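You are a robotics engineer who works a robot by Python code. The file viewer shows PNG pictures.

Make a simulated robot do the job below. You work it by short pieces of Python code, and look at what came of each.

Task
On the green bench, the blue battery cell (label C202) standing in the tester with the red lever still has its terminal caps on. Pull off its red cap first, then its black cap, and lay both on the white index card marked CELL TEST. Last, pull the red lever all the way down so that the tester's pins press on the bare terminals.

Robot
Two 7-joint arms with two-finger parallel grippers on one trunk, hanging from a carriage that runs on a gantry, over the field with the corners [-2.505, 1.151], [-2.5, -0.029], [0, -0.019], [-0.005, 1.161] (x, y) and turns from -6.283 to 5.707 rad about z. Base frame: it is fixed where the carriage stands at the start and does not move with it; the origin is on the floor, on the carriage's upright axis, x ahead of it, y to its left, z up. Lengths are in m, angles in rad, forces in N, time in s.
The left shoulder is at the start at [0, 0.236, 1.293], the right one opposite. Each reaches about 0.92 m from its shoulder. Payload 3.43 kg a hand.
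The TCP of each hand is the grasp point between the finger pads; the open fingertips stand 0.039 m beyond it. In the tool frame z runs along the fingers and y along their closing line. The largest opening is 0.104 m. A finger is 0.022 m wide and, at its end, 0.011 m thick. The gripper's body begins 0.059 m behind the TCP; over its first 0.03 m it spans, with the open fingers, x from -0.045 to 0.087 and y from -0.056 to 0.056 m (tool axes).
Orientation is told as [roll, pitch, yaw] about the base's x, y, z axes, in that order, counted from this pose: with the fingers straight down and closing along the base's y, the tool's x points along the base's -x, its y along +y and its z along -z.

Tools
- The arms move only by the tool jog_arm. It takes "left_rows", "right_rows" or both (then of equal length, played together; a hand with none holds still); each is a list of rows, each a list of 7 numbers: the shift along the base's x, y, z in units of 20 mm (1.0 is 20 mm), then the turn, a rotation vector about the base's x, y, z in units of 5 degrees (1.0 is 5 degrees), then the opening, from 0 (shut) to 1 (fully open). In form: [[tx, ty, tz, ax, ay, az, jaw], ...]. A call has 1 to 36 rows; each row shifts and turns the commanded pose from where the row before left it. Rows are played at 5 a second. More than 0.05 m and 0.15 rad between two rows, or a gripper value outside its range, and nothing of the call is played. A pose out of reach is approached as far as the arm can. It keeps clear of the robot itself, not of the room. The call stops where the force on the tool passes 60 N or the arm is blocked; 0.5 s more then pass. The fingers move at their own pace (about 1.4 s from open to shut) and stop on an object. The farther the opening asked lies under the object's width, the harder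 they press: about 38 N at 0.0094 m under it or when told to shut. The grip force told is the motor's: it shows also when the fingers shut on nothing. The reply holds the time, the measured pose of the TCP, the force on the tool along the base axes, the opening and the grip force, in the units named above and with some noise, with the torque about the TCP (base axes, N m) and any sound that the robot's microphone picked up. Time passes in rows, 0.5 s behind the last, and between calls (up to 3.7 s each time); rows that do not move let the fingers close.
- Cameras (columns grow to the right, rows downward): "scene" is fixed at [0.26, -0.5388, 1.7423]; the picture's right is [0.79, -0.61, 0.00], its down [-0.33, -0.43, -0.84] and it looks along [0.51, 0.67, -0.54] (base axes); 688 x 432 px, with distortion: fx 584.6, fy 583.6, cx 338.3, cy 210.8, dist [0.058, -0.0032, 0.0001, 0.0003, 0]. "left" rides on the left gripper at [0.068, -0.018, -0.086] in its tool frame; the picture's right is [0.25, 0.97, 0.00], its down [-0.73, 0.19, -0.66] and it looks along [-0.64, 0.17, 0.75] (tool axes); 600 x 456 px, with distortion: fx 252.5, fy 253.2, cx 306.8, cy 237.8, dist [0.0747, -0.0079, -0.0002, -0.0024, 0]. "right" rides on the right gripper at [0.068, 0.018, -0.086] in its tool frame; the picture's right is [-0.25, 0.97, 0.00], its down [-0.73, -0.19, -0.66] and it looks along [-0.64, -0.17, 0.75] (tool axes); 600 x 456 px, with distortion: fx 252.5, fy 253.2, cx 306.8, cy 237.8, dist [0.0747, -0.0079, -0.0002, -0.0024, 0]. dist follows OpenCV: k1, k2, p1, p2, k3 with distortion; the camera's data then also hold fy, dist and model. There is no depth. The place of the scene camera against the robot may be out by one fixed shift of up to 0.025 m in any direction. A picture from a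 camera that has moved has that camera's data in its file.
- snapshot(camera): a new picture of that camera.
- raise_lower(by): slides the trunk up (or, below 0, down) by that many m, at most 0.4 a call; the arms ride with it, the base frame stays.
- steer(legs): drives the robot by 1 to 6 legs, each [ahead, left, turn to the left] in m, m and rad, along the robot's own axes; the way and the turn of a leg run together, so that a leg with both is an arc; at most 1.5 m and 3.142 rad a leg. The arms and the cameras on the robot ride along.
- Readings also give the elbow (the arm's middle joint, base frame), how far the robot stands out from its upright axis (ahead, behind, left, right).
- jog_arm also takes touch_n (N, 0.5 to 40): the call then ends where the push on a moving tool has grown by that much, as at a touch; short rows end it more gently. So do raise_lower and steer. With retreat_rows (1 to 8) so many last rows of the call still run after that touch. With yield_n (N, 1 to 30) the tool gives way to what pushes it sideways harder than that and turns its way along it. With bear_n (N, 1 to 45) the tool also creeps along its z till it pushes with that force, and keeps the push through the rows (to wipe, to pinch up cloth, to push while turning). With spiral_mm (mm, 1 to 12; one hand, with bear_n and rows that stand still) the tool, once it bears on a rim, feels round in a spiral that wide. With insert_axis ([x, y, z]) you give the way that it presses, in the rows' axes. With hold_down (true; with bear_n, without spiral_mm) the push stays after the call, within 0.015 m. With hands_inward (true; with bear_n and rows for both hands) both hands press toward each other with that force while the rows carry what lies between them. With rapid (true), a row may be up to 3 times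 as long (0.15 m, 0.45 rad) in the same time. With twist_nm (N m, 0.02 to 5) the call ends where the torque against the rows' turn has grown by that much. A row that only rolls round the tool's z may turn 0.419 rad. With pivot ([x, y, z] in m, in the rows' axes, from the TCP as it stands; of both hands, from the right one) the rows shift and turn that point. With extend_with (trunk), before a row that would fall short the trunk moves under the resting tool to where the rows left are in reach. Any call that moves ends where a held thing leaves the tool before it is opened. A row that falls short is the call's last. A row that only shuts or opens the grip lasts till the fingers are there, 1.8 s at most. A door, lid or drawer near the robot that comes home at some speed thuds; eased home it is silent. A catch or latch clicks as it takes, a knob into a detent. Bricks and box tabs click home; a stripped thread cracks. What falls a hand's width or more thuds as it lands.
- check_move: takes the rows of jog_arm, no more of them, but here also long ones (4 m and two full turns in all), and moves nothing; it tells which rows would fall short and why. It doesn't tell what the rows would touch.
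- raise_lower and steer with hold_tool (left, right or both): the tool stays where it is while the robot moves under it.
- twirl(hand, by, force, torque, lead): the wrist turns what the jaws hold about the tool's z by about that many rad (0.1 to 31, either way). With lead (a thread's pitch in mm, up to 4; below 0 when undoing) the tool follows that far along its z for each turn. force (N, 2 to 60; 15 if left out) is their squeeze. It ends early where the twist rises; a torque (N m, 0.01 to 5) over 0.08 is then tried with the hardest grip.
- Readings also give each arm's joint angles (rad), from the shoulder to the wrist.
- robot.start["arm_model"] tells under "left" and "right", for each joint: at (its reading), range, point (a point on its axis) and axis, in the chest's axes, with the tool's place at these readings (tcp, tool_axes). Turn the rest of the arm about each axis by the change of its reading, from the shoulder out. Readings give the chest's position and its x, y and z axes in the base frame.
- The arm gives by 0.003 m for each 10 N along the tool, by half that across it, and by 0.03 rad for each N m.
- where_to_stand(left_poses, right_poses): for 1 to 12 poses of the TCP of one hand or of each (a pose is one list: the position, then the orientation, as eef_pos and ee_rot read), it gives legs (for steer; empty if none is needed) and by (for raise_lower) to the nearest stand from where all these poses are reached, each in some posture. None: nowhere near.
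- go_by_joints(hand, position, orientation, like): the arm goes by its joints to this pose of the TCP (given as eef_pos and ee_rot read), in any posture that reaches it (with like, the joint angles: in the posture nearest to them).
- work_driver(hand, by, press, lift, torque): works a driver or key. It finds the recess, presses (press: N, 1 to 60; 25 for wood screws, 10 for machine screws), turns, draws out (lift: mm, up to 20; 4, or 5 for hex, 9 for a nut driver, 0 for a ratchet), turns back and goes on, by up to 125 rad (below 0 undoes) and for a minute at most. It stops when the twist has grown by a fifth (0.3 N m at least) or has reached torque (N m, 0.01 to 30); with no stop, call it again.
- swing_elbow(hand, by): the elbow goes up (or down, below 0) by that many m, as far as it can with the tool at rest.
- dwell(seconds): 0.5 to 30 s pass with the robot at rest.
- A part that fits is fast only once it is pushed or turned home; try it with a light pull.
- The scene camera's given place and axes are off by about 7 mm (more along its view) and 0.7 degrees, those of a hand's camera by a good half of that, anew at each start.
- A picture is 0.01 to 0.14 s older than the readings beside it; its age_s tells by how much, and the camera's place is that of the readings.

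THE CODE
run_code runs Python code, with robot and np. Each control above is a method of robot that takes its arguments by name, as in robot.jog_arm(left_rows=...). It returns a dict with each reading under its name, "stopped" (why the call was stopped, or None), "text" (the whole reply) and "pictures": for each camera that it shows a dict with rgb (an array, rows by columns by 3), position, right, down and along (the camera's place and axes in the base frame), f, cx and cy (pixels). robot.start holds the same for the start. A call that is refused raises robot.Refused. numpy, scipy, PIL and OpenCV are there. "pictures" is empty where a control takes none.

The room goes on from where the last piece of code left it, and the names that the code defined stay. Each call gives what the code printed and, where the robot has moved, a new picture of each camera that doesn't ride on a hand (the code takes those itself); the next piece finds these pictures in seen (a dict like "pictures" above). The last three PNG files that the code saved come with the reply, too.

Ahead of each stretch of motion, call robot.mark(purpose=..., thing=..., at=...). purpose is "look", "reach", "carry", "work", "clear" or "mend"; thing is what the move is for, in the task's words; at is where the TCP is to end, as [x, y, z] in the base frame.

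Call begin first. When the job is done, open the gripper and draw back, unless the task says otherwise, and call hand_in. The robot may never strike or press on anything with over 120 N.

Request:
begin()

```text
The code runs in /workdir/runs/start0.
t: 0.0
left_eef_pos: [0.4408, 0.1814, 1.0005]
left_ee_rot: [0.0, 0.002, -0.001]
left_contact_force: [-0.6, -0.3, 0.2]
left_ft_torque: [0.04, 0.0, -0.02]
left_grip_width: 0.104
left_finger_force: 0.0
left_joint angles: [-0.122, -0.358, 1.26, 1.157, 1.847, 2.861, 1.969]
left_elbow: [0.0949, 0.223, 1.069]
right_eef_pos: [0.464, -0.2741, 1.0002]
right_ee_rot: [0.0, 0.002, -0.001]
right_contact_force: [0.0, -0.9, -0.2]
right_ft_torque: [-0.01, 0.02, 0.0]
right_grip_width: 0.1038
right_finger_force: 0.1
right_joint angles: [0.082, -0.236, 1.176, 1.121, 1.847, 2.861, 1.765]
right_elbow: [0.1138, -0.2448, 1.0726]
trunk travel left (down, up): [-0.306, 0.334]
robot x, y, heading: [0.0006, 0.0023, -0.0]
stands out: [0.518, 0.135, 0.315, 0.34]
chest position: [-0.0006, 0.0002, 1.2925]
chest axes: [[1.0, 0.0, 0.0], [0.0, 1.0, 0.0], [0.0, 0.0, 1.0]]
at 0 s; pictures: scene
```

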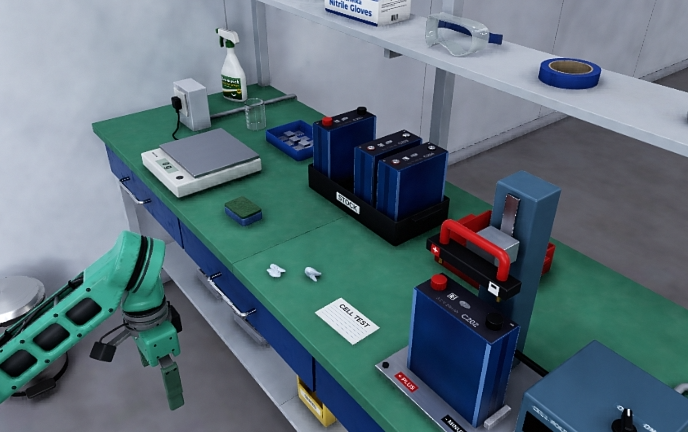

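```python
from PIL import Image
import cv2
print({k:v for k,v in robot.start.items() if k not in ('pictures','text')})
P={}
for c in ['scene','left','right']:
    r=robot.snapshot(camera=c)
    P[c]=r['pictures'][c]
    print(c,{k:v for k,v in P[c].items() if k!='rgb'})
def sv(p,name,box=None,s=1):
    im=Image.fromarray(p['rgb'])
    if box: im=im.crop(box)
    if s!=1: im=im.resize((int(im.width*s),int(im.height*s)),Image.BICUBIC)
    im.save(name)
sv(P['scene'],'scene.png',(300,140,688,432),3.5)
sv(P['left'],'left.png',None,1.8)
sv(P['right'],'right.png',None,1.8)
```

```text
{'stopped': None, 't': 0.0, 'left_eef_pos': [0.4408, 0.1814, 1.0005], 'left_ee_rot': [0.0, 0.002, -0.001], 'left_contact_force': [-0.6, -0.3, 0.2], 'left_ft_torque': [0.04, 0.0, -0.02], 'left_grip_width': 0.104, 'left_finger_force': 0.0, 'left_joint angles': [-0.122, -0.358, 1.26, 1.157, 1.847, 2.861, 1.969], 'left_elbow': [0.0949, 0.223, 1.069], 'right_eef_pos': [0.464, -0.2741, 1.0002], 'right_ee_rot': [0.0, 0.002, -0.001], 'right_contact_force': [0.0, -0.9, -0.2], 'right_ft_torque': [-0.01, 0.02, 0.0], 'right_grip_width': 0.1038, 'right_finger_force': 0.1, 'right_joint angles': [0.082, -0.236, 1.176, 1.121, 1.847, 2.861, 1.765], 'right_elbow': [0.1138, -0.2448, 1.0726], 'trunk travel left (down, up)': [-0.306, 0.334], 'robot x, y, heading': [0.0006, 0.0023, -0.0], 'stands out': [0.518, 0.135, 0.315, 0.34], 'chest position': [-0.0006, 0.0002, 1.2925], 'chest axes': [[1.0, 0.0, 0.0], [0.0, 1.0, 0.0], [0.0, 0.0, 1.0]], 'arm_model': {'left': {'at': [-0.12252, -0.35727, 1.2596, 1.15803, 1.84691, 2.8599, 1.96943], 'range': [[-1.8675, 1.8675], [-1.15192, 2.16421], [-0.45379, 1.65806], [0.03491, 2.56563], [-2.86234, 2.86234], [-2.86234, 2.86234], [-3.00197, 3.00197]], 'point': [[0.0, 0.2359, 0.1028],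 [0.0, 0.2359, 0.0], [-0.0561, 0.2428, -0.1515], [0.0929, 0.2245, -0.2223], [0.216, 0.2093, -0.1987], [0.4403, 0.1817, -0.0783], [0.4403, 0.1817, -0.1483]], 'axis': [[0.0, 0.0, 1.0], [-0.1222, -0.9925, 0.0], [-0.1222, -0.9925, 0.0], [-0.1222, -0.9925, 0.0], [-0.876, 0.1078, -0.4702], [-0.798, 0.3361, 0.5001], [-0.0001, -0.0001, 1.0]], 'slides': [False, False, False, False, False, False, False], 'tcp': [0.4403, 0.1817, -0.2928], 'tool_axes': [[-1.0, 0.0001, -0.0001], [0.0001, 1.0, 0.0001], [0.0001, 0.0001, -1.0]]}, 'right': {'at': [0.08273, -0.23597, 1.176, 1.12015, 1.84691, 2.8599, 1.76435], 'range': [[-1.8675, 1.8675], [-1.15192, 2.16421], [-0.45379, 1.65806], [0.03491, 2.56563], [-2.86234, 2.86234], [-2.86234, 2.86234], [-3.00197, 3.00197]], 'point': [[0.0, -0.2359, 0.1028], [0.0, -0.2359, 0.0], [-0.0377, -0.2328, -0.1572], [0.1145, -0.2454, -0.2223], [0.2381, -0.2556, -0.1987], [0.4634, -0.2743, -0.0783], [0.4634, -0.2743, -0.1483]], 'axis': [[0.0, 0.0, -1.0], [-0.0826, -0.9966, 0.0], [-0.0826, -0.9966, 0.0], [-0.0826, -0.9966, 0.0], [0.8796, -0.0729, 0.4701], [0.8498, 0.1664, -0.5002], [0.0, 0.0, -1.0]], 'slides': [False, False, False, False, False, False, False], 'tcp': [0.4634, -0.2743, -0.2928], 'tool_axes': [[-1.0, 0.0001, 0.0], [0.0001, 1.0, 0.0], [0.0, 0.0, -1.0]]}}}
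scene {'position': array([ 0.26  , -0.5388,  1.7423]), 'right': array([ 0.7931, -0.6091,  0.    ]), 'down': array([-0.3271, -0.4259, -0.8436]), 'along': array([ 0.5138,  0.669 , -0.537 ]), 'f': 584.6, 'cx': 338.3, 'cy': 210.8, 'fy': 583.6, 'dist': array([ 0.058 , -0.0032,  0.0001,  0.0003,  0.    ]), 'model': 'radial', 'age_s': 0.103}
left {'position': array([0.3727, 0.1655, 1.0858]), 'right': array([-2.529e-01,  9.675e-01,  3.000e-04]), 'down': array([0.7299, 0.1906, 0.6564]), 'along': array([ 0.635 ,  0.1662, -0.7544]), 'f': 252.5, 'cx': 306.8, 'cy': 237.8, 'fy': 253.2, 'dist': array([ 0.0747, -0.0079, -0.0002, -0.0024,  0.    ]), 'model': 'radial', 'age_s': 0.098}
right {'position': array([ 0.3952, -0.2564,  1.0872]), 'right': array([ 0.2521,  0.9677, -0.0011]), 'down': array([ 0.7294, -0.1892,  0.6574]), 'along': array([ 0.636 , -0.1666, -0.7536]), 'f': 252.5, 'cx': 306.8, 'cy': 237.8, 'fy': 253.2, 'dist': array([ 0.0747, -0.0079, -0.0002, -0.0024,  0.    ]), 'model': 'radial', 'age_s': 0.103}
at 0 s; pictures: scene.png, left.png, right.png
```

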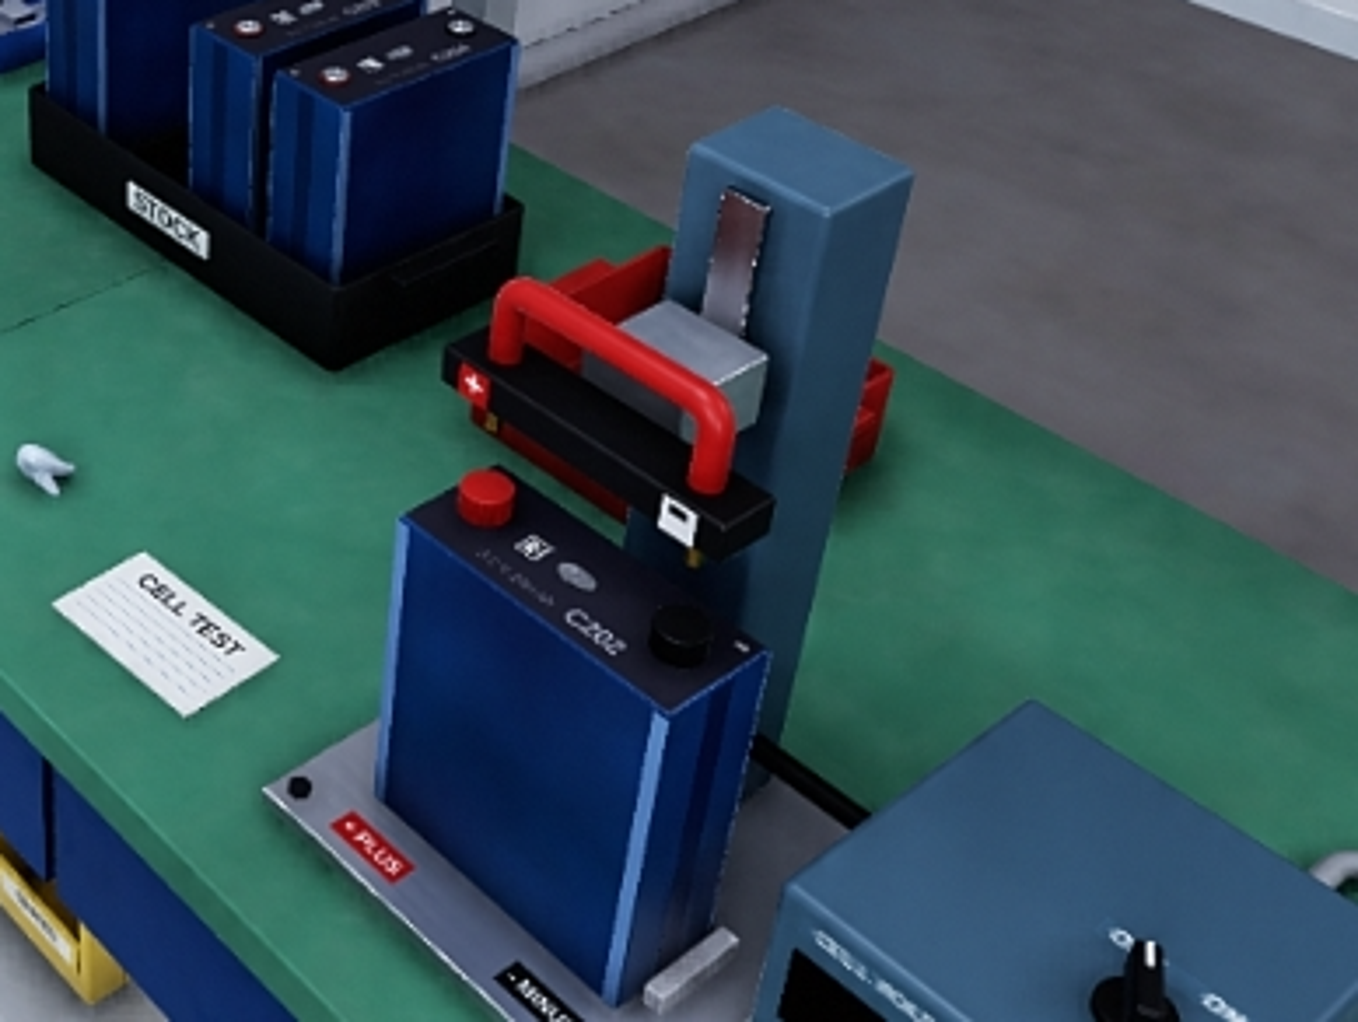

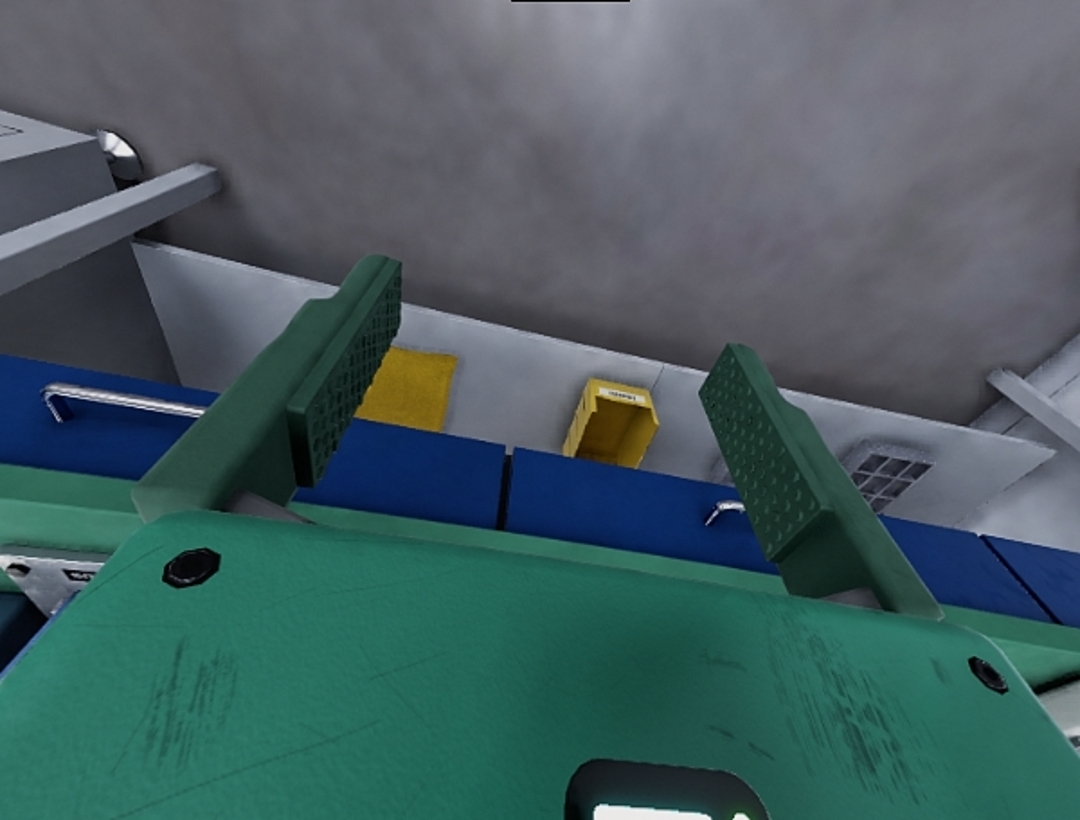

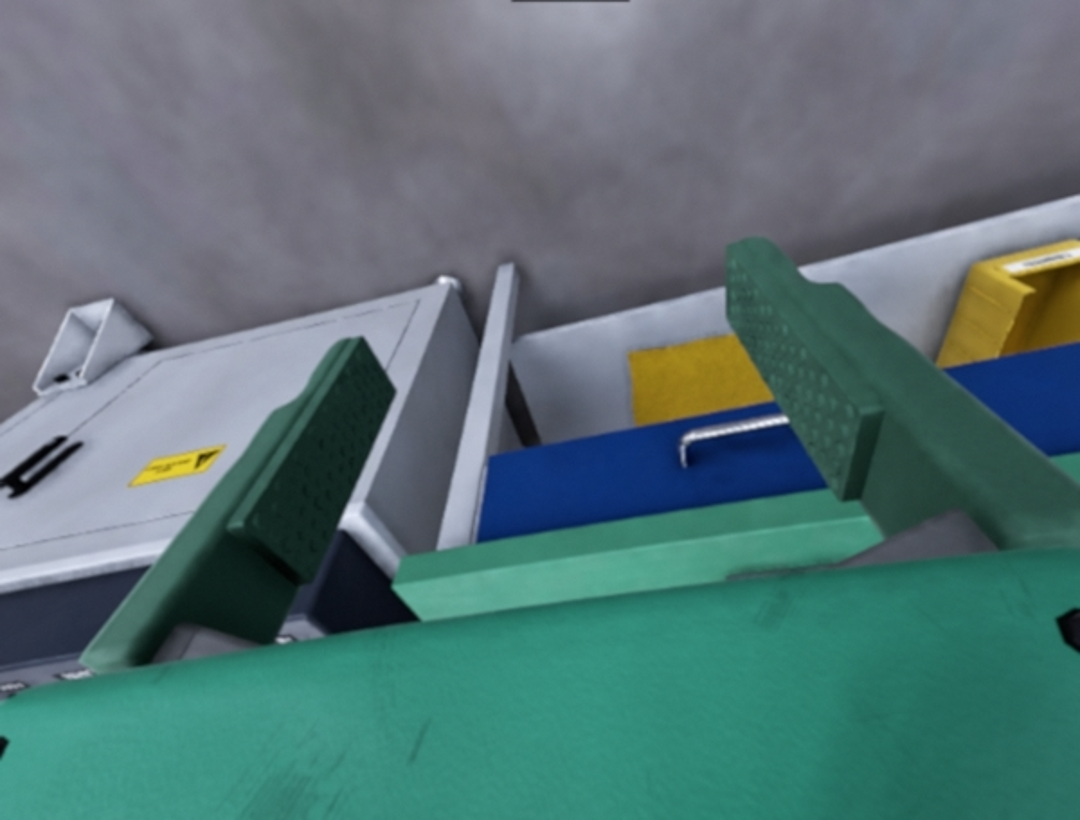

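```python
def K(p): return np.array([[p['f'],0,p['cx']],[0,p['fy'],p['cy']],[0,0,1]])
def ray(p,u,v):
    x=cv2.undistortPoints(np.array([[[u,v]]],float),K(p),np.array(p['dist']))[0,0]
    d=x[0]*p['right']+x[1]*p['down']+p['along']
    return np.array(p['position']),d/np.linalg.norm(d)
def proj(p,X):
    X=np.atleast_2d(np.array(X,float))
    R=np.array([p['right'],p['down'],p['along']])
    c=(X-p['position'])@R.T
    return cv2.projectPoints(c,np.zeros(3),np.zeros(3),K(p),np.array(p['dist']))[0][:,0]
def onz(p,u,v,z,ax=2):
    o,d=ray(p,u,v); return o+d*(z-o[ax])/d[ax]
def tri(*rs):
    A=np.zeros((3,3));b=np.zeros(3)
    for o,d in rs:
        M=np.eye(3)-np.outer(d,d);A+=M;b+=M@o
    X=np.linalg.solve(A,b)
    return X,[np.linalg.norm(np.cross(X-o,d)) for o,d in rs]
from PIL import ImageDraw
def grid(p,name,box,s,step=10,pts=None,gamma=1):
    a=p['rgb']
    if gamma!=1: a=(255*(a/255.)**gamma).astype(np.uint8)
    im=Image.fromarray(a).crop(box); im=im.resize((int(im.width*s),int(im.height*s)),Image.BICUBIC)
    d=ImageDraw.Draw(im)
    for u in range((box[0]//step+1)*step,box[2],step):
        x=(u+.5-box[0])*s; d.line([(x,0),(x,8)],fill='yellow'); d.text((x+2,8),str(u),fill='yellow')
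        for v in range((box[1]//step+1)*step,box[3],step):
            y=(v+.5-box[1])*s; d.ellipse([x-1,y-1,x+1,y+1],fill='yellow')
    for v in range((box[1]//step+1)*step,box[3],step):
        y=(v+.5-box[1])*s; d.text((2,y-4),str(v),fill='yellow')
    if pts is not None:
        for u,v in pts:
            x=(u+.5-box[0])*s;y=(v+.5-box[1])*s
            d.ellipse([x-2,y-2,x+2,y+2],fill='magenta')
    im.save(name)
np.set_printoptions(precision=4,suppress=True)
# average several scene frames
fr=[robot.snapshot(camera='scene')['pictures']['scene']['rgb'].astype(float) for i in range(5)]
S0=dict(P['scene']);S0['rgb']=np.mean(fr,0).astype(np.uint8)
grid(S0,'a.png',(360,160,570,432),5,gamma=.7)
grid(S0,'b.png',(180,230,420,432),5,gamma=.7)
grid(P['left'],'c.png',(200,180,500,360),4,gamma=.8)
```

```text
at 0 s; pictures: a.png, b.png, c.png
```

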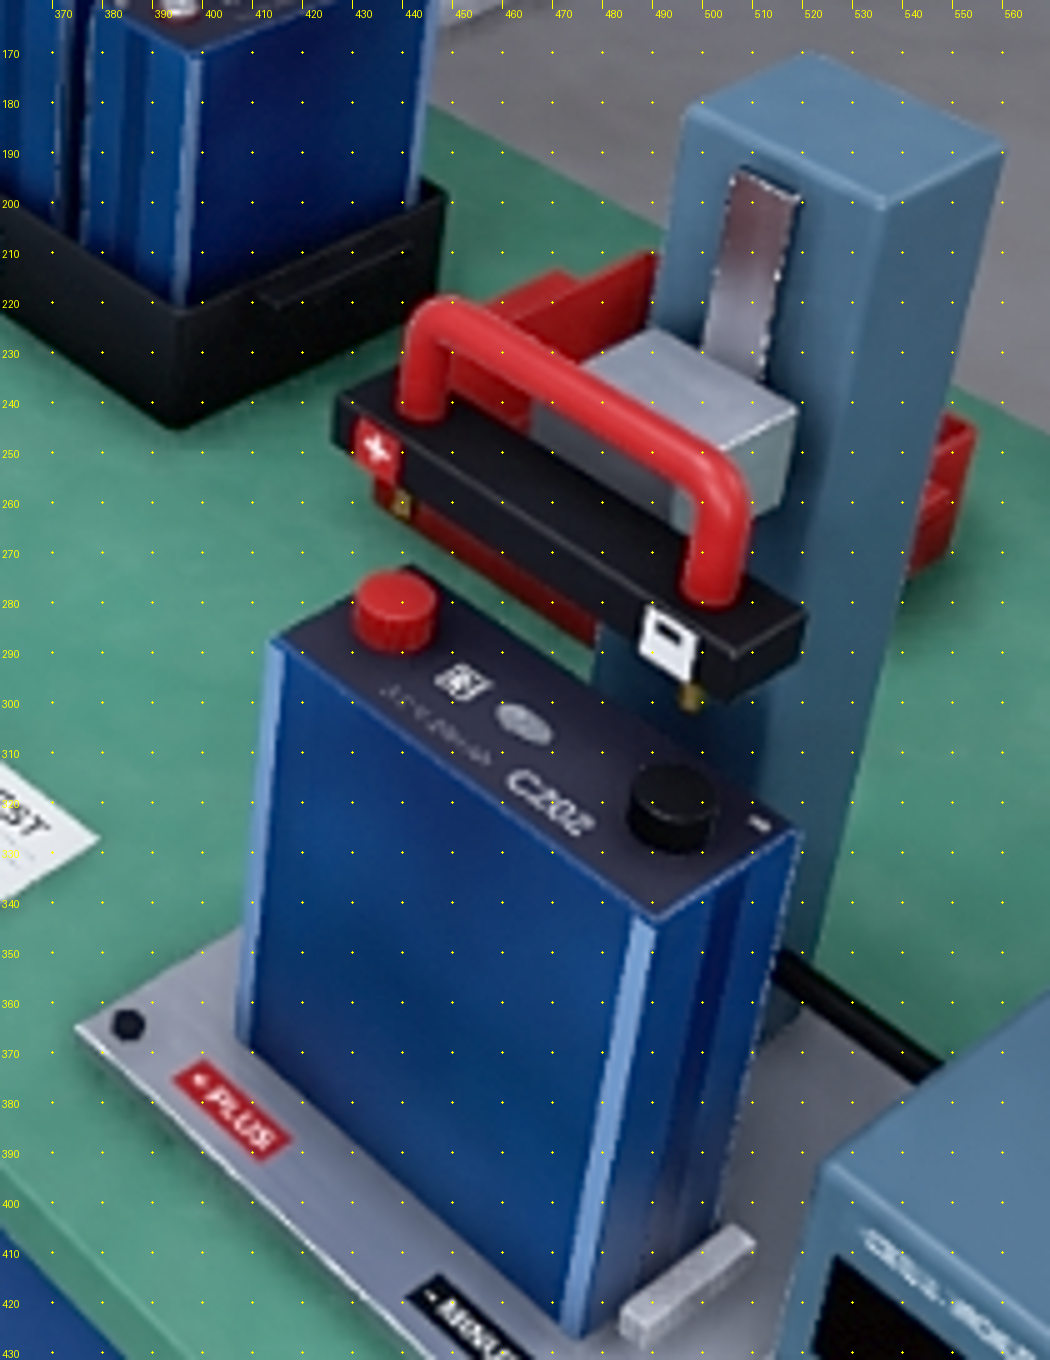

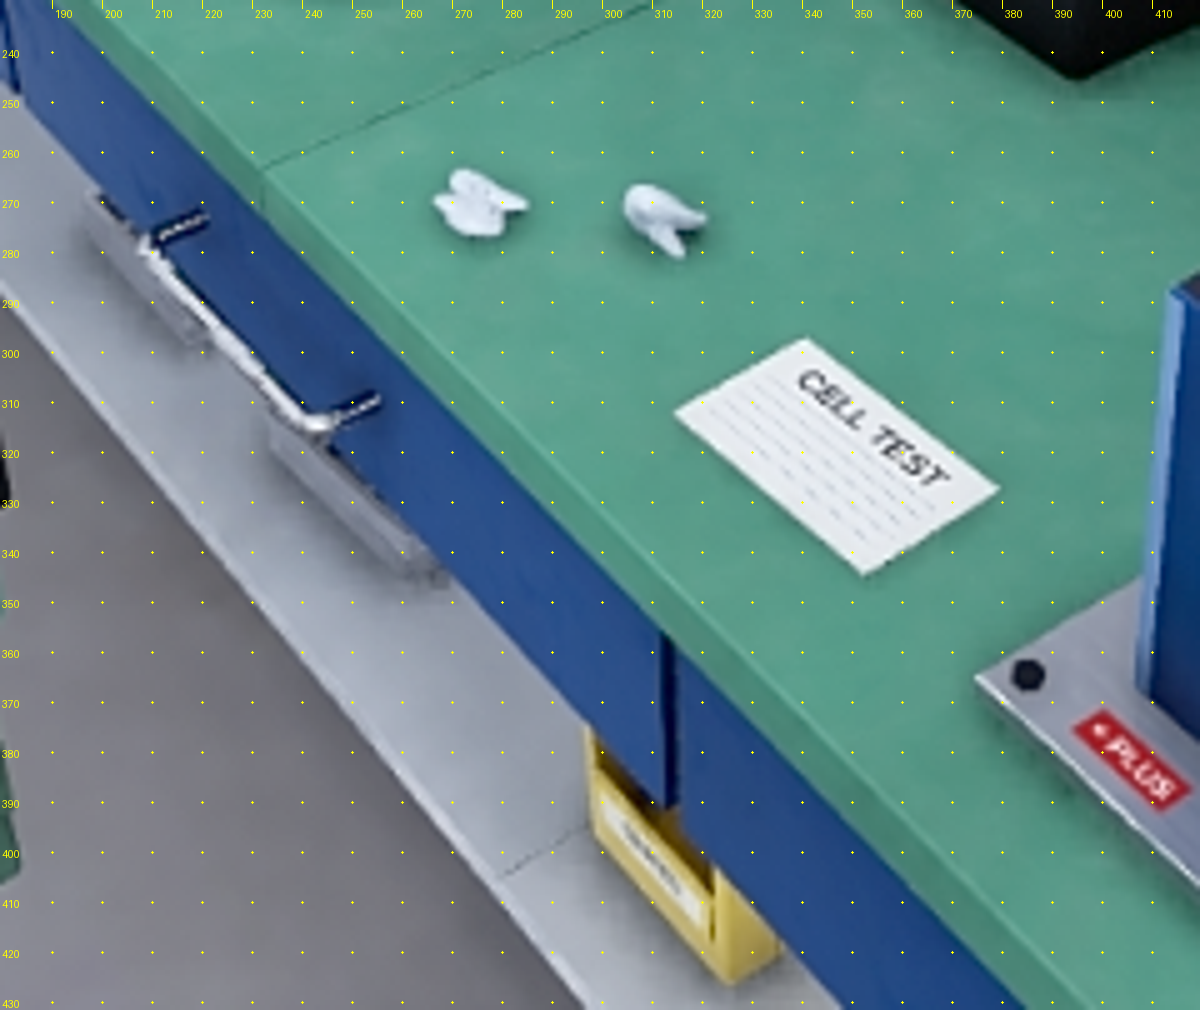

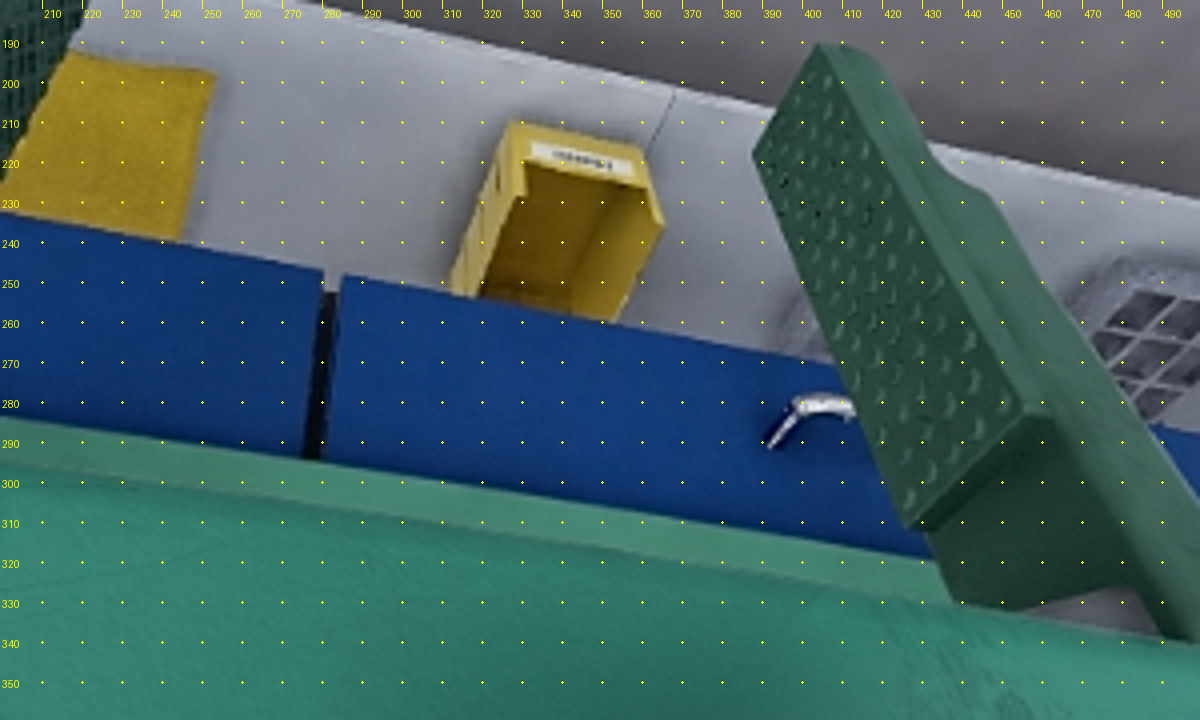

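```python
L=P['left'];Rr=P['right'];S=S0
print('gap',tri(ray(S,313.3,391),ray(L,282.5,247.5)))
print('handle',tri(ray(S,255,309.5),ray(L,391.3,290.5)))
print('label',tri(ray(S,309.5,401),ray(L,345,219)))
print('shelf seam',tri(ray(S,279.5,405),ray(L,368.5,201.5)))
def plane(p,a,b):
    o,d1=ray(p,*a);_,d2=ray(p,*b);n=np.cross(d1,d2);n/=np.linalg.norm(n);return n,n@o
def inter(p1,p2,y):
    return np.linalg.solve(np.array([p1[0],p2[0],[0,1,0]]),[p1[1],p2[1],y])
ps=plane(S,(232,263.5),(398.5,431))
pr=plane(Rr,(393/1.8,587/1.8),(865/1.8,517/1.8))
print(inter(ps,pr,-.3),inter(ps,pr,.3))
for z in (0.85,0.86):
  print(z,'edge',onz(S,232,263.5,z),onz(S,398.5,431,z))
  for n,uv in dict(c1=(314.3,312),c2=(341,297),c3=(379.5,327),c4=(352.5,344.5)).items(): print(n,onz(S,*uv,z))
grid(S0,'a.png',(60,260,240,432),6,pts=proj(S,[[.4408,.1814+.052,1.0005-.039],[.4408,.1814-.052,1.0005-.039],[.4408,.1814-.063,1.0005-.039]]),gamma=.7)
```

```text
gap (array([0.7647, 0.2132, 0.6754]), [np.float64(0.004421004163603946), np.float64(0.004421004163603927)])
handle (array([0.7682, 0.4644, 0.7403]), [np.float64(0.003859992637649205), np.float64(0.0038599926376492615)])
label (array([0.9197, 0.4666, 0.2839]), [np.float64(0.004806135034255583), np.float64(0.004806135034255683)])
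shelf seam (array([0.8609, 0.5535, 0.2201]), [np.float64(0.00870832092264699), np.float64(0.008708320922647112)])
[ 0.755  -0.3     0.8481] [0.76   0.3    0.8411]
0.85 edge [0.7555 0.54   0.85  ] [ 0.7544 -0.0704  0.85  ]
c1 [0.8148 0.2715 0.85  ]
c2 [0.893  0.2752 0.85  ]
c3 [0.8991 0.1472 0.85  ]
c4 [0.8204 0.1423 0.85  ]
0.86 edge [0.75   0.5279 0.86  ] [ 0.7489 -0.0756  0.86  ]
c1 [0.8086 0.2624 0.86  ]
c2 [0.8859 0.266  0.86  ]
c3 [0.8919 0.1395 0.86  ]
c4 [0.8142 0.1347 0.86  ]
at 0 s; pictures: a.png
```

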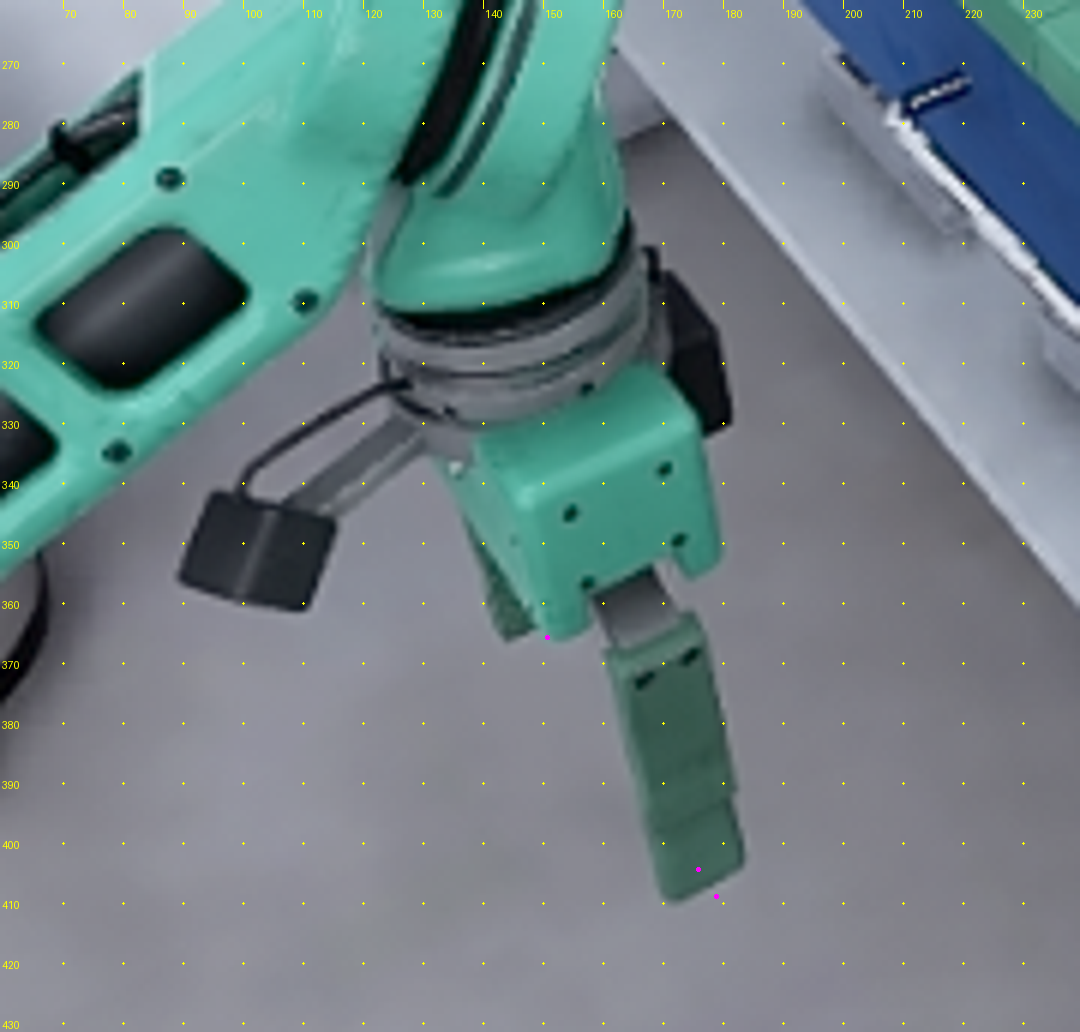

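```python
zb=0.862
for n,b,t in (('FL',(408,368),(414.5,287.5)),('FR',(474.5,427.5),(490,344))):
    B=onz(S,*b,zb); print(n,B,tri((B,np.array([0,0,1.])),ray(S,*t)))
for z in (1.06,1.07):
  print(z)
  for n,uv in dict(FL=(413.5,287.5),FR=(490,344),BR=(520,325.5),BL=(442,272)).items(): print(n,onz(S,*uv,z))
  print('red top',onz(S,438.5,279,z+.017),'black top',onz(S,494,317.8,z+.017))
x=0.85
for n,uv in dict(pinL=(440,262),pinR=(497.3,301),postL=(443.5,241),postR=(501.5,277.5),bar=(475,237.5)).items(): print(n,onz(S,*uv,x,0))
for n,uv in dict(fl=(427,238.5),fr=(506,290),flb=(426,248),frb=(504,300)).items(): print(n,onz(S,*uv,x-.018,0))
grid(S0,'a.png',(405,210,535,350),9,gamma=.55)
```

```text
FL [0.8601 0.018  0.862 ] (array([0.8598, 0.0183, 1.066 ]), [np.float64(0.000509724620014278), np.float64(0.000509724620014357)])
FR [ 0.8592 -0.1518  0.862 ] (array([ 0.8593, -0.152 ,  1.0646]), [np.float64(0.0001545020842848853), np.float64(0.00015450208428458205)])
1.06
FL [0.8634 0.0248 1.06  ]
FR [ 0.8634 -0.1495  1.06  ]
BR [ 0.9356 -0.1515  1.06  ]
BL [0.9365 0.0251 1.06  ]
red top [0.9001 0.0007 1.077 ] black top [ 0.8997 -0.1244  1.077 ]
1.07
FL [0.8545 0.0165 1.07  ]
FR [ 0.8546 -0.1552  1.07  ]
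BR [ 0.9257 -0.1572  1.07  ]
BL [0.9266 0.0168 1.07  ]
red top [ 0.8905 -0.0074  1.087 ] black top [ 0.8901 -0.1307  1.087 ]
pinL [ 0.85   -0.0405  1.1636]
pinR [ 0.85   -0.1569  1.1622]
postL [ 0.85   -0.0426  1.2065]
postR [ 0.85   -0.1565  1.2064]
bar [ 0.85   -0.1007  1.2457]
fl [ 0.832  -0.024   1.2087]
fr [ 0.832  -0.1788  1.2073]
flb [ 0.832  -0.0239  1.19  ]
frb [ 0.832  -0.1788  1.1889]
at 0 s; pictures: a.png
```

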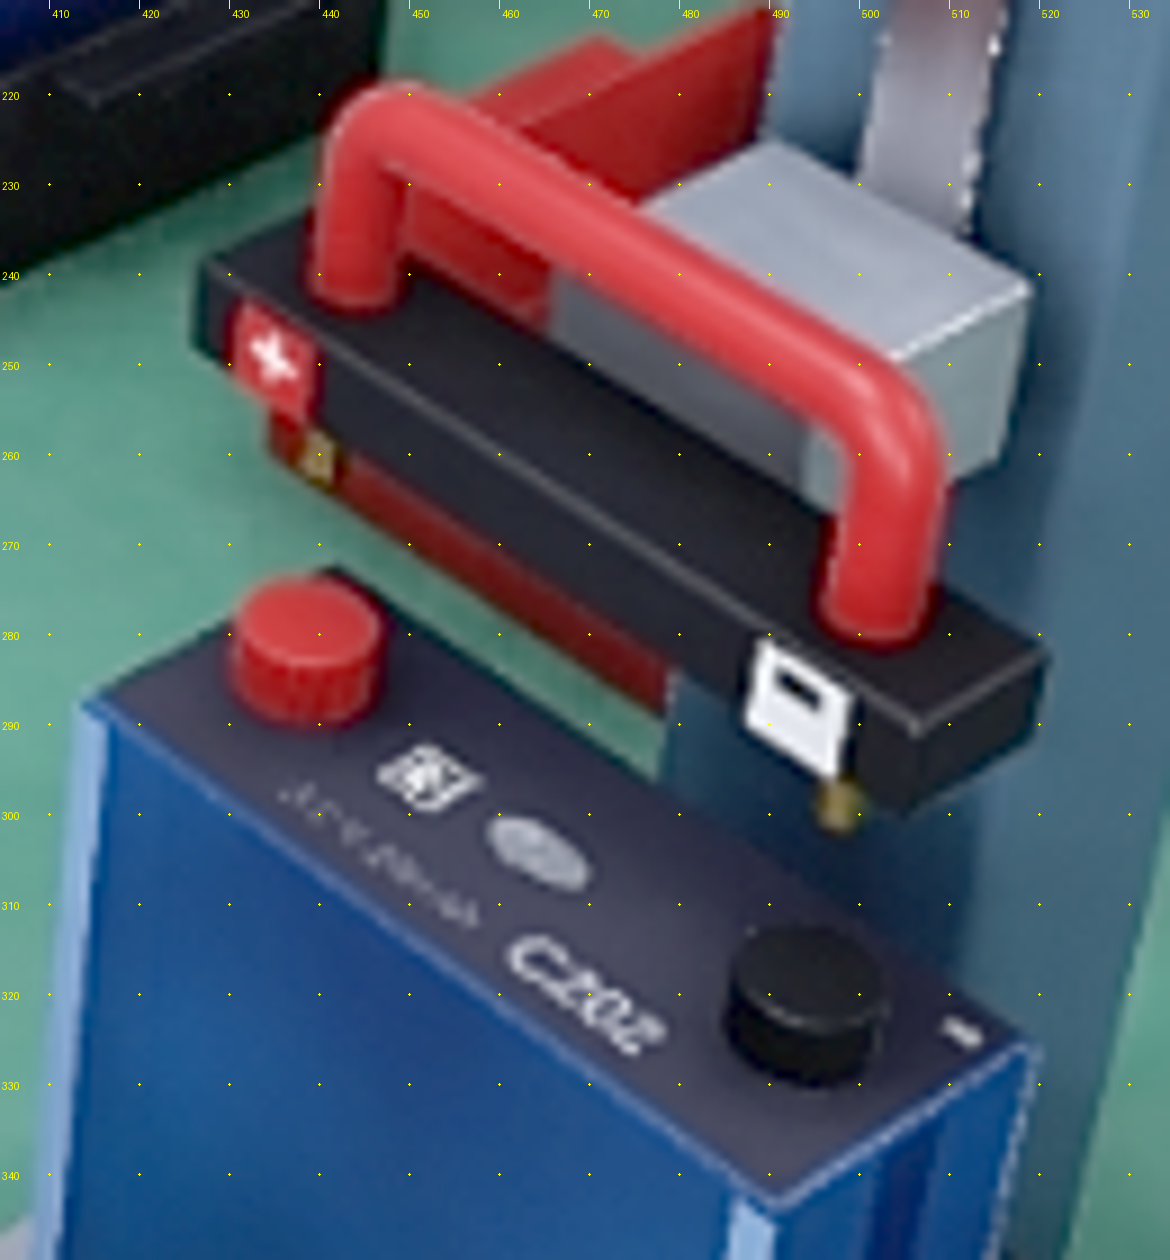

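```python
from scipy.spatial.transform import Rotation as Rot
from scipy.optimize import least_squares
AM=robot.start['arm_model']
R0=np.diag([-1.,1,-1])
def Rtool(rpy): return Rot.from_euler('xyz',rpy).as_matrix()@R0
def rpy_of(R): return Rot.from_matrix(R@R0.T).as_euler('xyz')
def fk(q,h='left'):
    m=AM[h];R=np.eye(3);t=np.zeros(3);pts=[]
    for i in range(7):
        p=np.array(m['point'][i]);a=np.array(m['axis'][i]);a=a/np.linalg.norm(a)
        pts.append(R@p+t)
        Ri=Rot.from_rotvec(a*(q[i]-m['at'][i])).as_matrix()
        t=R@(p-Ri@p)+t;R=R@Ri
    return R@np.array(m['tcp'])+t,R@np.array(m['tool_axes']).T,pts
def ik(X,R,phi,cz=1.2925,q0=None,h='left'):
    m=AM[h];Rc=Rot.from_euler('z',phi).as_matrix()
    Xc=Rc.T@(np.array(X)-[0,0,cz]);Rt=Rc.T@R
    lo,hi=np.array(m['range']).T
    q0=np.clip(m['at'] if q0 is None else q0,lo+1e-3,hi-1e-3)
    def f(q):
        x,r,_=fk(q,h);return np.r_[x-Xc,.3*Rot.from_matrix(r@Rt.T).as_rotvec(),.001*(q-q0)]
    s=least_squares(f,q0,bounds=(lo,hi));return s.x,np.linalg.norm(s.fun[:6])
th=np.radians(35)
Rg=Rtool([0,-(np.pi/2-th),0]);print(Rg)
Rl1=Rg@Rot.from_euler('z',np.pi/2).as_matrix();Rl2=Rg@Rot.from_euler('z',-np.pi/2).as_matrix()
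T=dict(pre=([.76,-.004,1.12],Rg),red=([.872,-.004,1.10],Rg),card=([.832,.23,.884],Rg),black=([.872,-.128,1.10],Rg),lev1=([.875,-.066,1.222],Rl1),lev2=([.875,-.066,1.222],Rl2))
for phi in (-.6,-.75):
    q=None
    for n,(X,R) in T.items():
        qq,e=ik(X,R,phi,q0=q);print(phi,n,qq,round(e,4))
        if not n.startswith('lev'): q=qq
r=robot.where_to_stand(left_poses=[list(map(float,list(X)+list(rpy_of(R)))) for n,(X,R) in T.items()])
print(r['text'])
for z in (0,.5,.7):print('stool',onz(S,15,297,z))
for uv in ((0,0),(100,0),(200,0),(300,0)): print(onz(Rr,*uv,0))
```

```text
[[-0.5736  0.      0.8192]
 [ 0.      1.      0.    ]
 [-0.8192  0.     -0.5736]]
-0.6 pre [0.1851 0.2349 0.4966 1.5051 2.3232 1.5907 3.002 ] 0.0
-0.6 red [ 0.2769  0.8543 -0.2256  1.4589  2.4868  1.399   3.002 ] 0.016
-0.6 card [ 0.6314  0.4624 -0.2286  1.4677  2.8623  0.8778  2.9285] 0.0192
-0.6 black [ 0.134   0.9882 -0.2275  1.2877  2.433   1.4357  3.002 ] 0.0618
-0.6 lev1 [ 0.1684  1.0992 -0.1604  1.2611  2.322   1.5522  1.4728] 0.0
-0.6 lev2 [ 0.2458  1.153  -0.2275  1.7068  1.5607  2.8623  3.002 ] 0.2741
-0.75 pre [ 0.3549 -0.0333  0.8305  1.4245  2.3478  1.5658  3.002 ] 0.0
-0.75 red [ 0.4347  0.7503 -0.2127  1.599   2.4585  1.4418  3.002 ] 0.0032
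-0.75 card [ 0.8149  0.3792 -0.2282  1.5854  2.8623  0.9268  2.8832] 0.0255
-0.75 black [ 0.2795  0.8969 -0.2275  1.4365  2.3773  1.5065  3.002 ] 0.0469
-0.75 lev1 [ 0.3328  0.9909 -0.1447  1.4449  2.2973  1.6584  1.3861] 0.0
-0.75 lev2 [ 0.407   1.1093 -0.2275  1.7816  1.5524  2.8623  3.002 ] 0.2535
legs: [[0.0, 0.0, -1.047]]
by: 0.0
stool [0.3533 1.9402 0.    ]
stool [0.3265 1.2288 0.5   ]
stool [0.3158 0.9442 0.7   ]
[ 0.1873 -1.1362  0.    ]
[ 0.2449 -0.8568  0.    ]
[ 0.3082 -0.5681  0.    ]
[ 0.3795 -0.2736  0.    ]
at 0 s; pictures: scene
```

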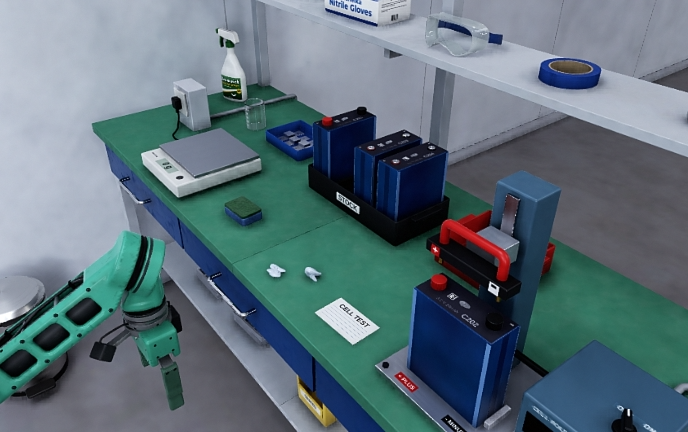

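```python
def Rty(th,yaw,roll=0): return Rtool([0,-np.radians(90-th),np.radians(yaw)])@Rot.from_euler('z',np.radians(roll)).as_matrix()
q0=np.array([.35,0,.8,1.4,2.35,1.56,2.8])
for phi in (-.8,-1.0):
  for th in (35,):
    for n,ys in dict(red=(0,-5,-10,-15),black=(-5,-10,-15,-20),card=(-15,-10,-5,0,10)).items():
        for y in ys:
            qq,e=ik(T[n][0],Rty(th,y),phi,q0=q0);print(phi,th,n,y,qq,round(e,4))
```

```text
-0.8 35 red 0 [0.491  0.5933 0.0413 1.5092 2.4581 1.4445 3.002 ] 0.0001
-0.8 35 red -5 [0.5177 0.3061 0.6375 1.1318 2.5901 1.3339 2.9551] 0.0
-0.8 35 red -10 [0.5454 0.2982 0.64   1.1408 2.6976 1.3227 2.848 ] 0.0
-0.8 35 red -15 [0.5734 0.2994 0.6345 1.1467 2.8025 1.3223 2.7364] 0.0
-0.8 35 black -5 [ 0.34    0.8503 -0.2258  1.4795  2.4438  1.4447  3.002 ] 0.0242
-0.8 35 black -10 [ 0.3467  0.8329 -0.2191  1.4714  2.5149  1.3715  3.002 ] 0.0055
-0.8 35 black -15 [0.3663 0.4715 0.5498 0.9912 2.6333 1.253  2.972 ] 0.0
-0.8 35 black -20 [0.3922 0.4636 0.5539 0.9983 2.7422 1.2435 2.8583] 0.0
-0.8 35 card -15 [ 0.8659  0.3842 -0.2265  1.6444  2.8623  1.1098  2.6246] 0.0838
-0.8 35 card -10 [ 0.8672  0.3705 -0.2261  1.6354  2.8623  1.0395  2.7172] 0.0659
-0.8 35 card -5 [ 0.8714  0.3607 -0.2252  1.6257  2.8623  0.9843  2.7975] 0.0472
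-0.8 35 card 0 [ 0.8777  0.3535 -0.2232  1.6158  2.8623  0.9415  2.8681] 0.0281
-0.8 35 card 10 [ 0.8837  0.3462 -0.214   1.6018  2.8179  0.913   3.002 ] 0.0065
-1.0 35 red 0 [0.7418 0.1681 0.6998 1.256  2.5131 1.4067 2.9768] 0.0
-1.0 35 red -5 [0.7711 0.1566 0.704  1.2672 2.6209 1.3898 2.8768] 0.0
-1.0 35 red -10 [0.8009 0.1526 0.7042 1.273  2.7272 1.3831 2.7716] 0.0
-1.0 35 red -15 [0.8309 0.156  0.7004 1.2733 2.83   1.3868 2.6624] 0.0
-1.0 35 black -5 [ 0.5576  0.7259 -0.2205  1.6561  2.4154  1.4889  3.002 ] 0.0065
-1.0 35 black -10 [0.5776 0.3027 0.6395 1.1344 2.539  1.3467 3.0004] 0.0
-1.0 35 black -15 [0.6051 0.2909 0.6449 1.1452 2.6469 1.3308 2.8961] 0.0
-1.0 35 black -20 [0.6331 0.2879 0.6431 1.1524 2.7532 1.3253 2.7867] 0.0
-1.0 35 card -15 [ 1.1315  0.3288 -0.2267  1.7417  2.8623  1.2035  2.5316] 0.0941
-1.0 35 card -10 [ 1.1291  0.3091 -0.2264  1.7349  2.8623  1.1179  2.6368] 0.077
-1.0 35 card -5 [ 1.1309  0.2948 -0.2258  1.7265  2.8623  1.0499  2.7269] 0.059
-1.0 35 card 0 [ 1.1358  0.2845 -0.2247  1.7176  2.8623  0.9965  2.8051] 0.0404
-1.0 35 card 10 [ 1.151   0.2424 -0.1637  1.6713  2.8623  0.9231  2.9362] 0.002
at 0 s; pictures: none, as the robot has not moved
```

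```python
robot.mark(purpose='reach',thing='red cap',at=[0.87,-0.004,1.096])
r=robot.steer(legs=[[0,0,-0.7]]);print(r['text'])
last=r
def smooth(n):
    s=np.linspace(0,1,n+1);return 3*s**2-2*s**3
def mkrows(Xs,Rs,gs):
    rows=[]
    for i in range(1,len(Xs)):
        d=(Xs[i]-Xs[i-1])/.02;w=np.degrees(Rot.from_matrix(Rs[i]@Rs[i-1].T).as_rotvec())/5
        rows.append([float(v) for v in (*d,*w,gs[i])])
    return rows
def line(X0,Ra,g0,X1,Rb,g1,n):
    s=smooth(n);X0=np.array(X0,float);X1=np.array(X1,float)
    w=Rot.from_matrix(Rb@Ra.T).as_rotvec()
    return [X0+(X1-X0)*k for k in s],[Rot.from_rotvec(w*k).as_matrix()@Ra for k in s],[g0+(g1-g0)*k for k in s]
Rg=Rty(25,0,180)
Xc=np.array(r['left_eef_pos']);Rc=Rtool(r['left_ee_rot'])
path=line(Xc,Rc,1,[.785,-.004,1.135],Rg,.55,28)
rows=mkrows(*path);print(np.abs(np.array(rows)).max(0))
print(robot.check_move(left_rows=rows)['text'])
q=np.array(r['left_joint angles']);phi=r['robot x, y, heading'][2]
for X,R in list(zip(*path[:2]))[::2]:
    q,e=ik(X,R,phi,q0=q);print(X,q,round(e,4))
```

```text
t: 2.1
left_eef_pos: [0.4517, -0.1502, 1.0007]
left_ee_rot: [0.002, 0.001, -0.709]
left_contact_force: [0.3, -0.8, 0.0]
left_ft_torque: [0.01, -0.04, 0.02]
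left_grip_width: 0.104
left_finger_force: 0.1
left_joint angles: [-0.124, -0.358, 1.262, 1.155, 1.845, 2.861, 1.969]
left_elbow: [0.2173, 0.1116, 1.0722]
right_eef_pos: [0.172, -0.5098, 0.9996]
right_ee_rot: [0.003, -0.001, -0.709]
right_contact_force: [-0.4, 0.1, -0.5]
right_ft_torque: [0.02, 0.0, 0.0]
right_grip_width: 0.1038
right_finger_force: 0.1
right_joint angles: [0.084, -0.236, 1.175, 1.122, 1.848, 2.859, 1.765]
right_elbow: [-0.0714, -0.2613, 1.0689]
trunk travel left (down, up): [-0.306, 0.334]
robot x, y, heading: [-0.0012, 0.0011, -0.71]
stands out: [0.518, 0.135, 0.315, 0.341]
chest position: [-0.0007, 0.0001, 1.2925]
chest axes: [[0.7589, -0.6512, 0.0], [0.6512, 0.7589, -0.0002], [0.0002, 0.0001, 1.0]]
[0.8912 0.3909 0.3591 0.8223 0.3029 1.2911 0.9983]
every row is in reach
[ 0.4517 -0.1502  1.0007] [-0.1259 -0.3583  1.2691  1.1485  1.8435  2.8615  1.9716] 0.0
[ 0.4566 -0.1481  1.0027] [-0.1236 -0.3583  1.3039  1.1042  1.8241  2.8596  1.9305] 0.0
[ 0.4702 -0.1421  1.0081] [-0.118  -0.35    1.3845  0.9911  1.7749  2.8472  1.8231] 0.0
[ 0.4911 -0.1329  1.0166] [-0.1109 -0.3203  1.4661  0.851   1.7114  2.8113  1.6759] 0.0
[ 0.5178 -0.1212  1.0273] [-0.1031 -0.2712  1.5136  0.7316  1.6505  2.74    1.5124] 0.0
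[ 0.5489 -0.1076  1.0399] [-0.0928 -0.224   1.5213  0.6653  1.6118  2.6211  1.3528] 0.0
[ 0.5829 -0.0927  1.0536] [-0.0763 -0.2017  1.5086  0.6539  1.6102  2.4504  1.2086] 0.0
[ 0.6183 -0.0771  1.0678] [-0.0489 -0.2125  1.4952  0.6818  1.6478  2.2379  1.0763] 0.0
[ 0.6538 -0.0615  1.0821] [-0.0068 -0.2488  1.488   0.7311  1.721   2.0007  0.9461] 0.0
[ 0.6878 -0.0466  1.0958] [ 0.0508 -0.2931  1.4852  0.784   1.8259  1.7579  0.8083] 0.0
[ 0.7189 -0.033   1.1084] [ 0.1201 -0.3274  1.4844  0.8235  1.9574  1.53    0.6569] 0.0
[ 0.7456 -0.0213  1.1191] [ 0.1919 -0.3413  1.4843  0.8396  2.1047  1.338   0.4936] 0.0
[ 0.7665 -0.0121  1.1276] [ 0.2546 -0.336   1.4842  0.8344  2.247   1.198   0.3345] 0.0
[ 0.7801 -0.0061  1.133 ] [ 0.2977 -0.3227  1.4837  0.8206  2.3544  1.1156  0.2118] 0.0
[ 0.785 -0.004  1.135] [ 0.3134 -0.3158  1.4836  0.8132  2.3956  1.0883  0.164 ] 0.0
at 2 s; pictures: scene
```

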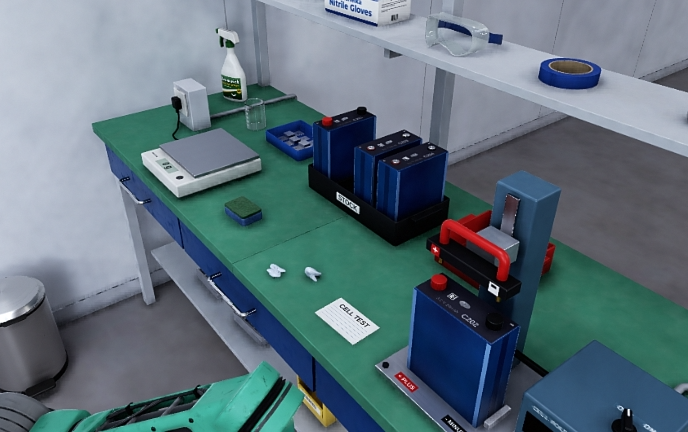

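```python
def show(r):
    print('stopped',r['stopped'],'t',r['t'])
    for k in ('left_eef_pos','left_ee_rot','left_contact_force','left_ft_torque','left_grip_width','left_finger_force','left_joint angles','chest position'): print(k,r.get(k))
    for l in r['text'].split('\n'):
        if not l.startswith(('left_','right_','t:','trunk','robot x','stands','chest')): print('>>',l)
        elif 'mean' in l: print('>>',l)
def snap(c='left',n=3):
    ps=[robot.snapshot(camera=c)['pictures'][c] for i in range(n)]
    p=dict(ps[-1]);p['rgb']=np.mean([x['rgb'].astype(float) for x in ps],0).astype(np.uint8)
    for k in ('position','right','down','along'): p[k]=np.mean([x[k] for x in ps],0)
    return p
r=robot.jog_arm(left_rows=rows);show(r)
cur=[path[0][-1],path[1][-1],path[2][-1]]
print(Rtool(r['left_ee_rot']))
L1=snap();S1=snap('scene')
print({k:v for k,v in L1.items() if k!='rgb'})
pts=[[.858,.02,1.066],[.858,-.153,1.066],[.894,-.004,1.083],[.894,-.128,1.083]]
grid(L1,'a.png',(0,0,600,456),2,step=20,pts=proj(L1,pts),gamma=.8)
```

```text
stopped None t 8.1
left_eef_pos [0.786, -0.0039, 1.1341]
left_ee_rot [-0.004, 1.133, -3.142]
left_contact_force [0.1, 0.1, 0.5]
left_ft_torque [-0.04, 0.03, 0.03]
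left_grip_width 0.0568
left_finger_force 0.0
left_joint angles [0.314, -0.286, 1.407, 0.876, 2.395, 1.105, 0.15]
chest position [-0.0005, -0.0, 1.2961]
>> left joints allow a turn about the tool's z of: [3.142, -2.967]
[[ 0.4239  0.0032  0.9057]
 [-0.0002 -1.      0.0036]
 [ 0.9057 -0.0017 -0.4239]]
{'position': array([0.7371, 0.016 , 1.2319]), 'right': array([ 0.1097, -0.9674,  0.2285]), 'down': array([-0.9036, -0.1929, -0.3826]), 'along': array([ 0.4142, -0.1644, -0.8952]), 'f': 252.5, 'cx': 306.8, 'cy': 237.8, 'fy': 253.2, 'dist': array([ 0.0747, -0.0079, -0.0002, -0.0024,  0.    ]), 'model': 'radial', 'age_s': 0.107}
at 8 s; pictures: scene, a.png
```

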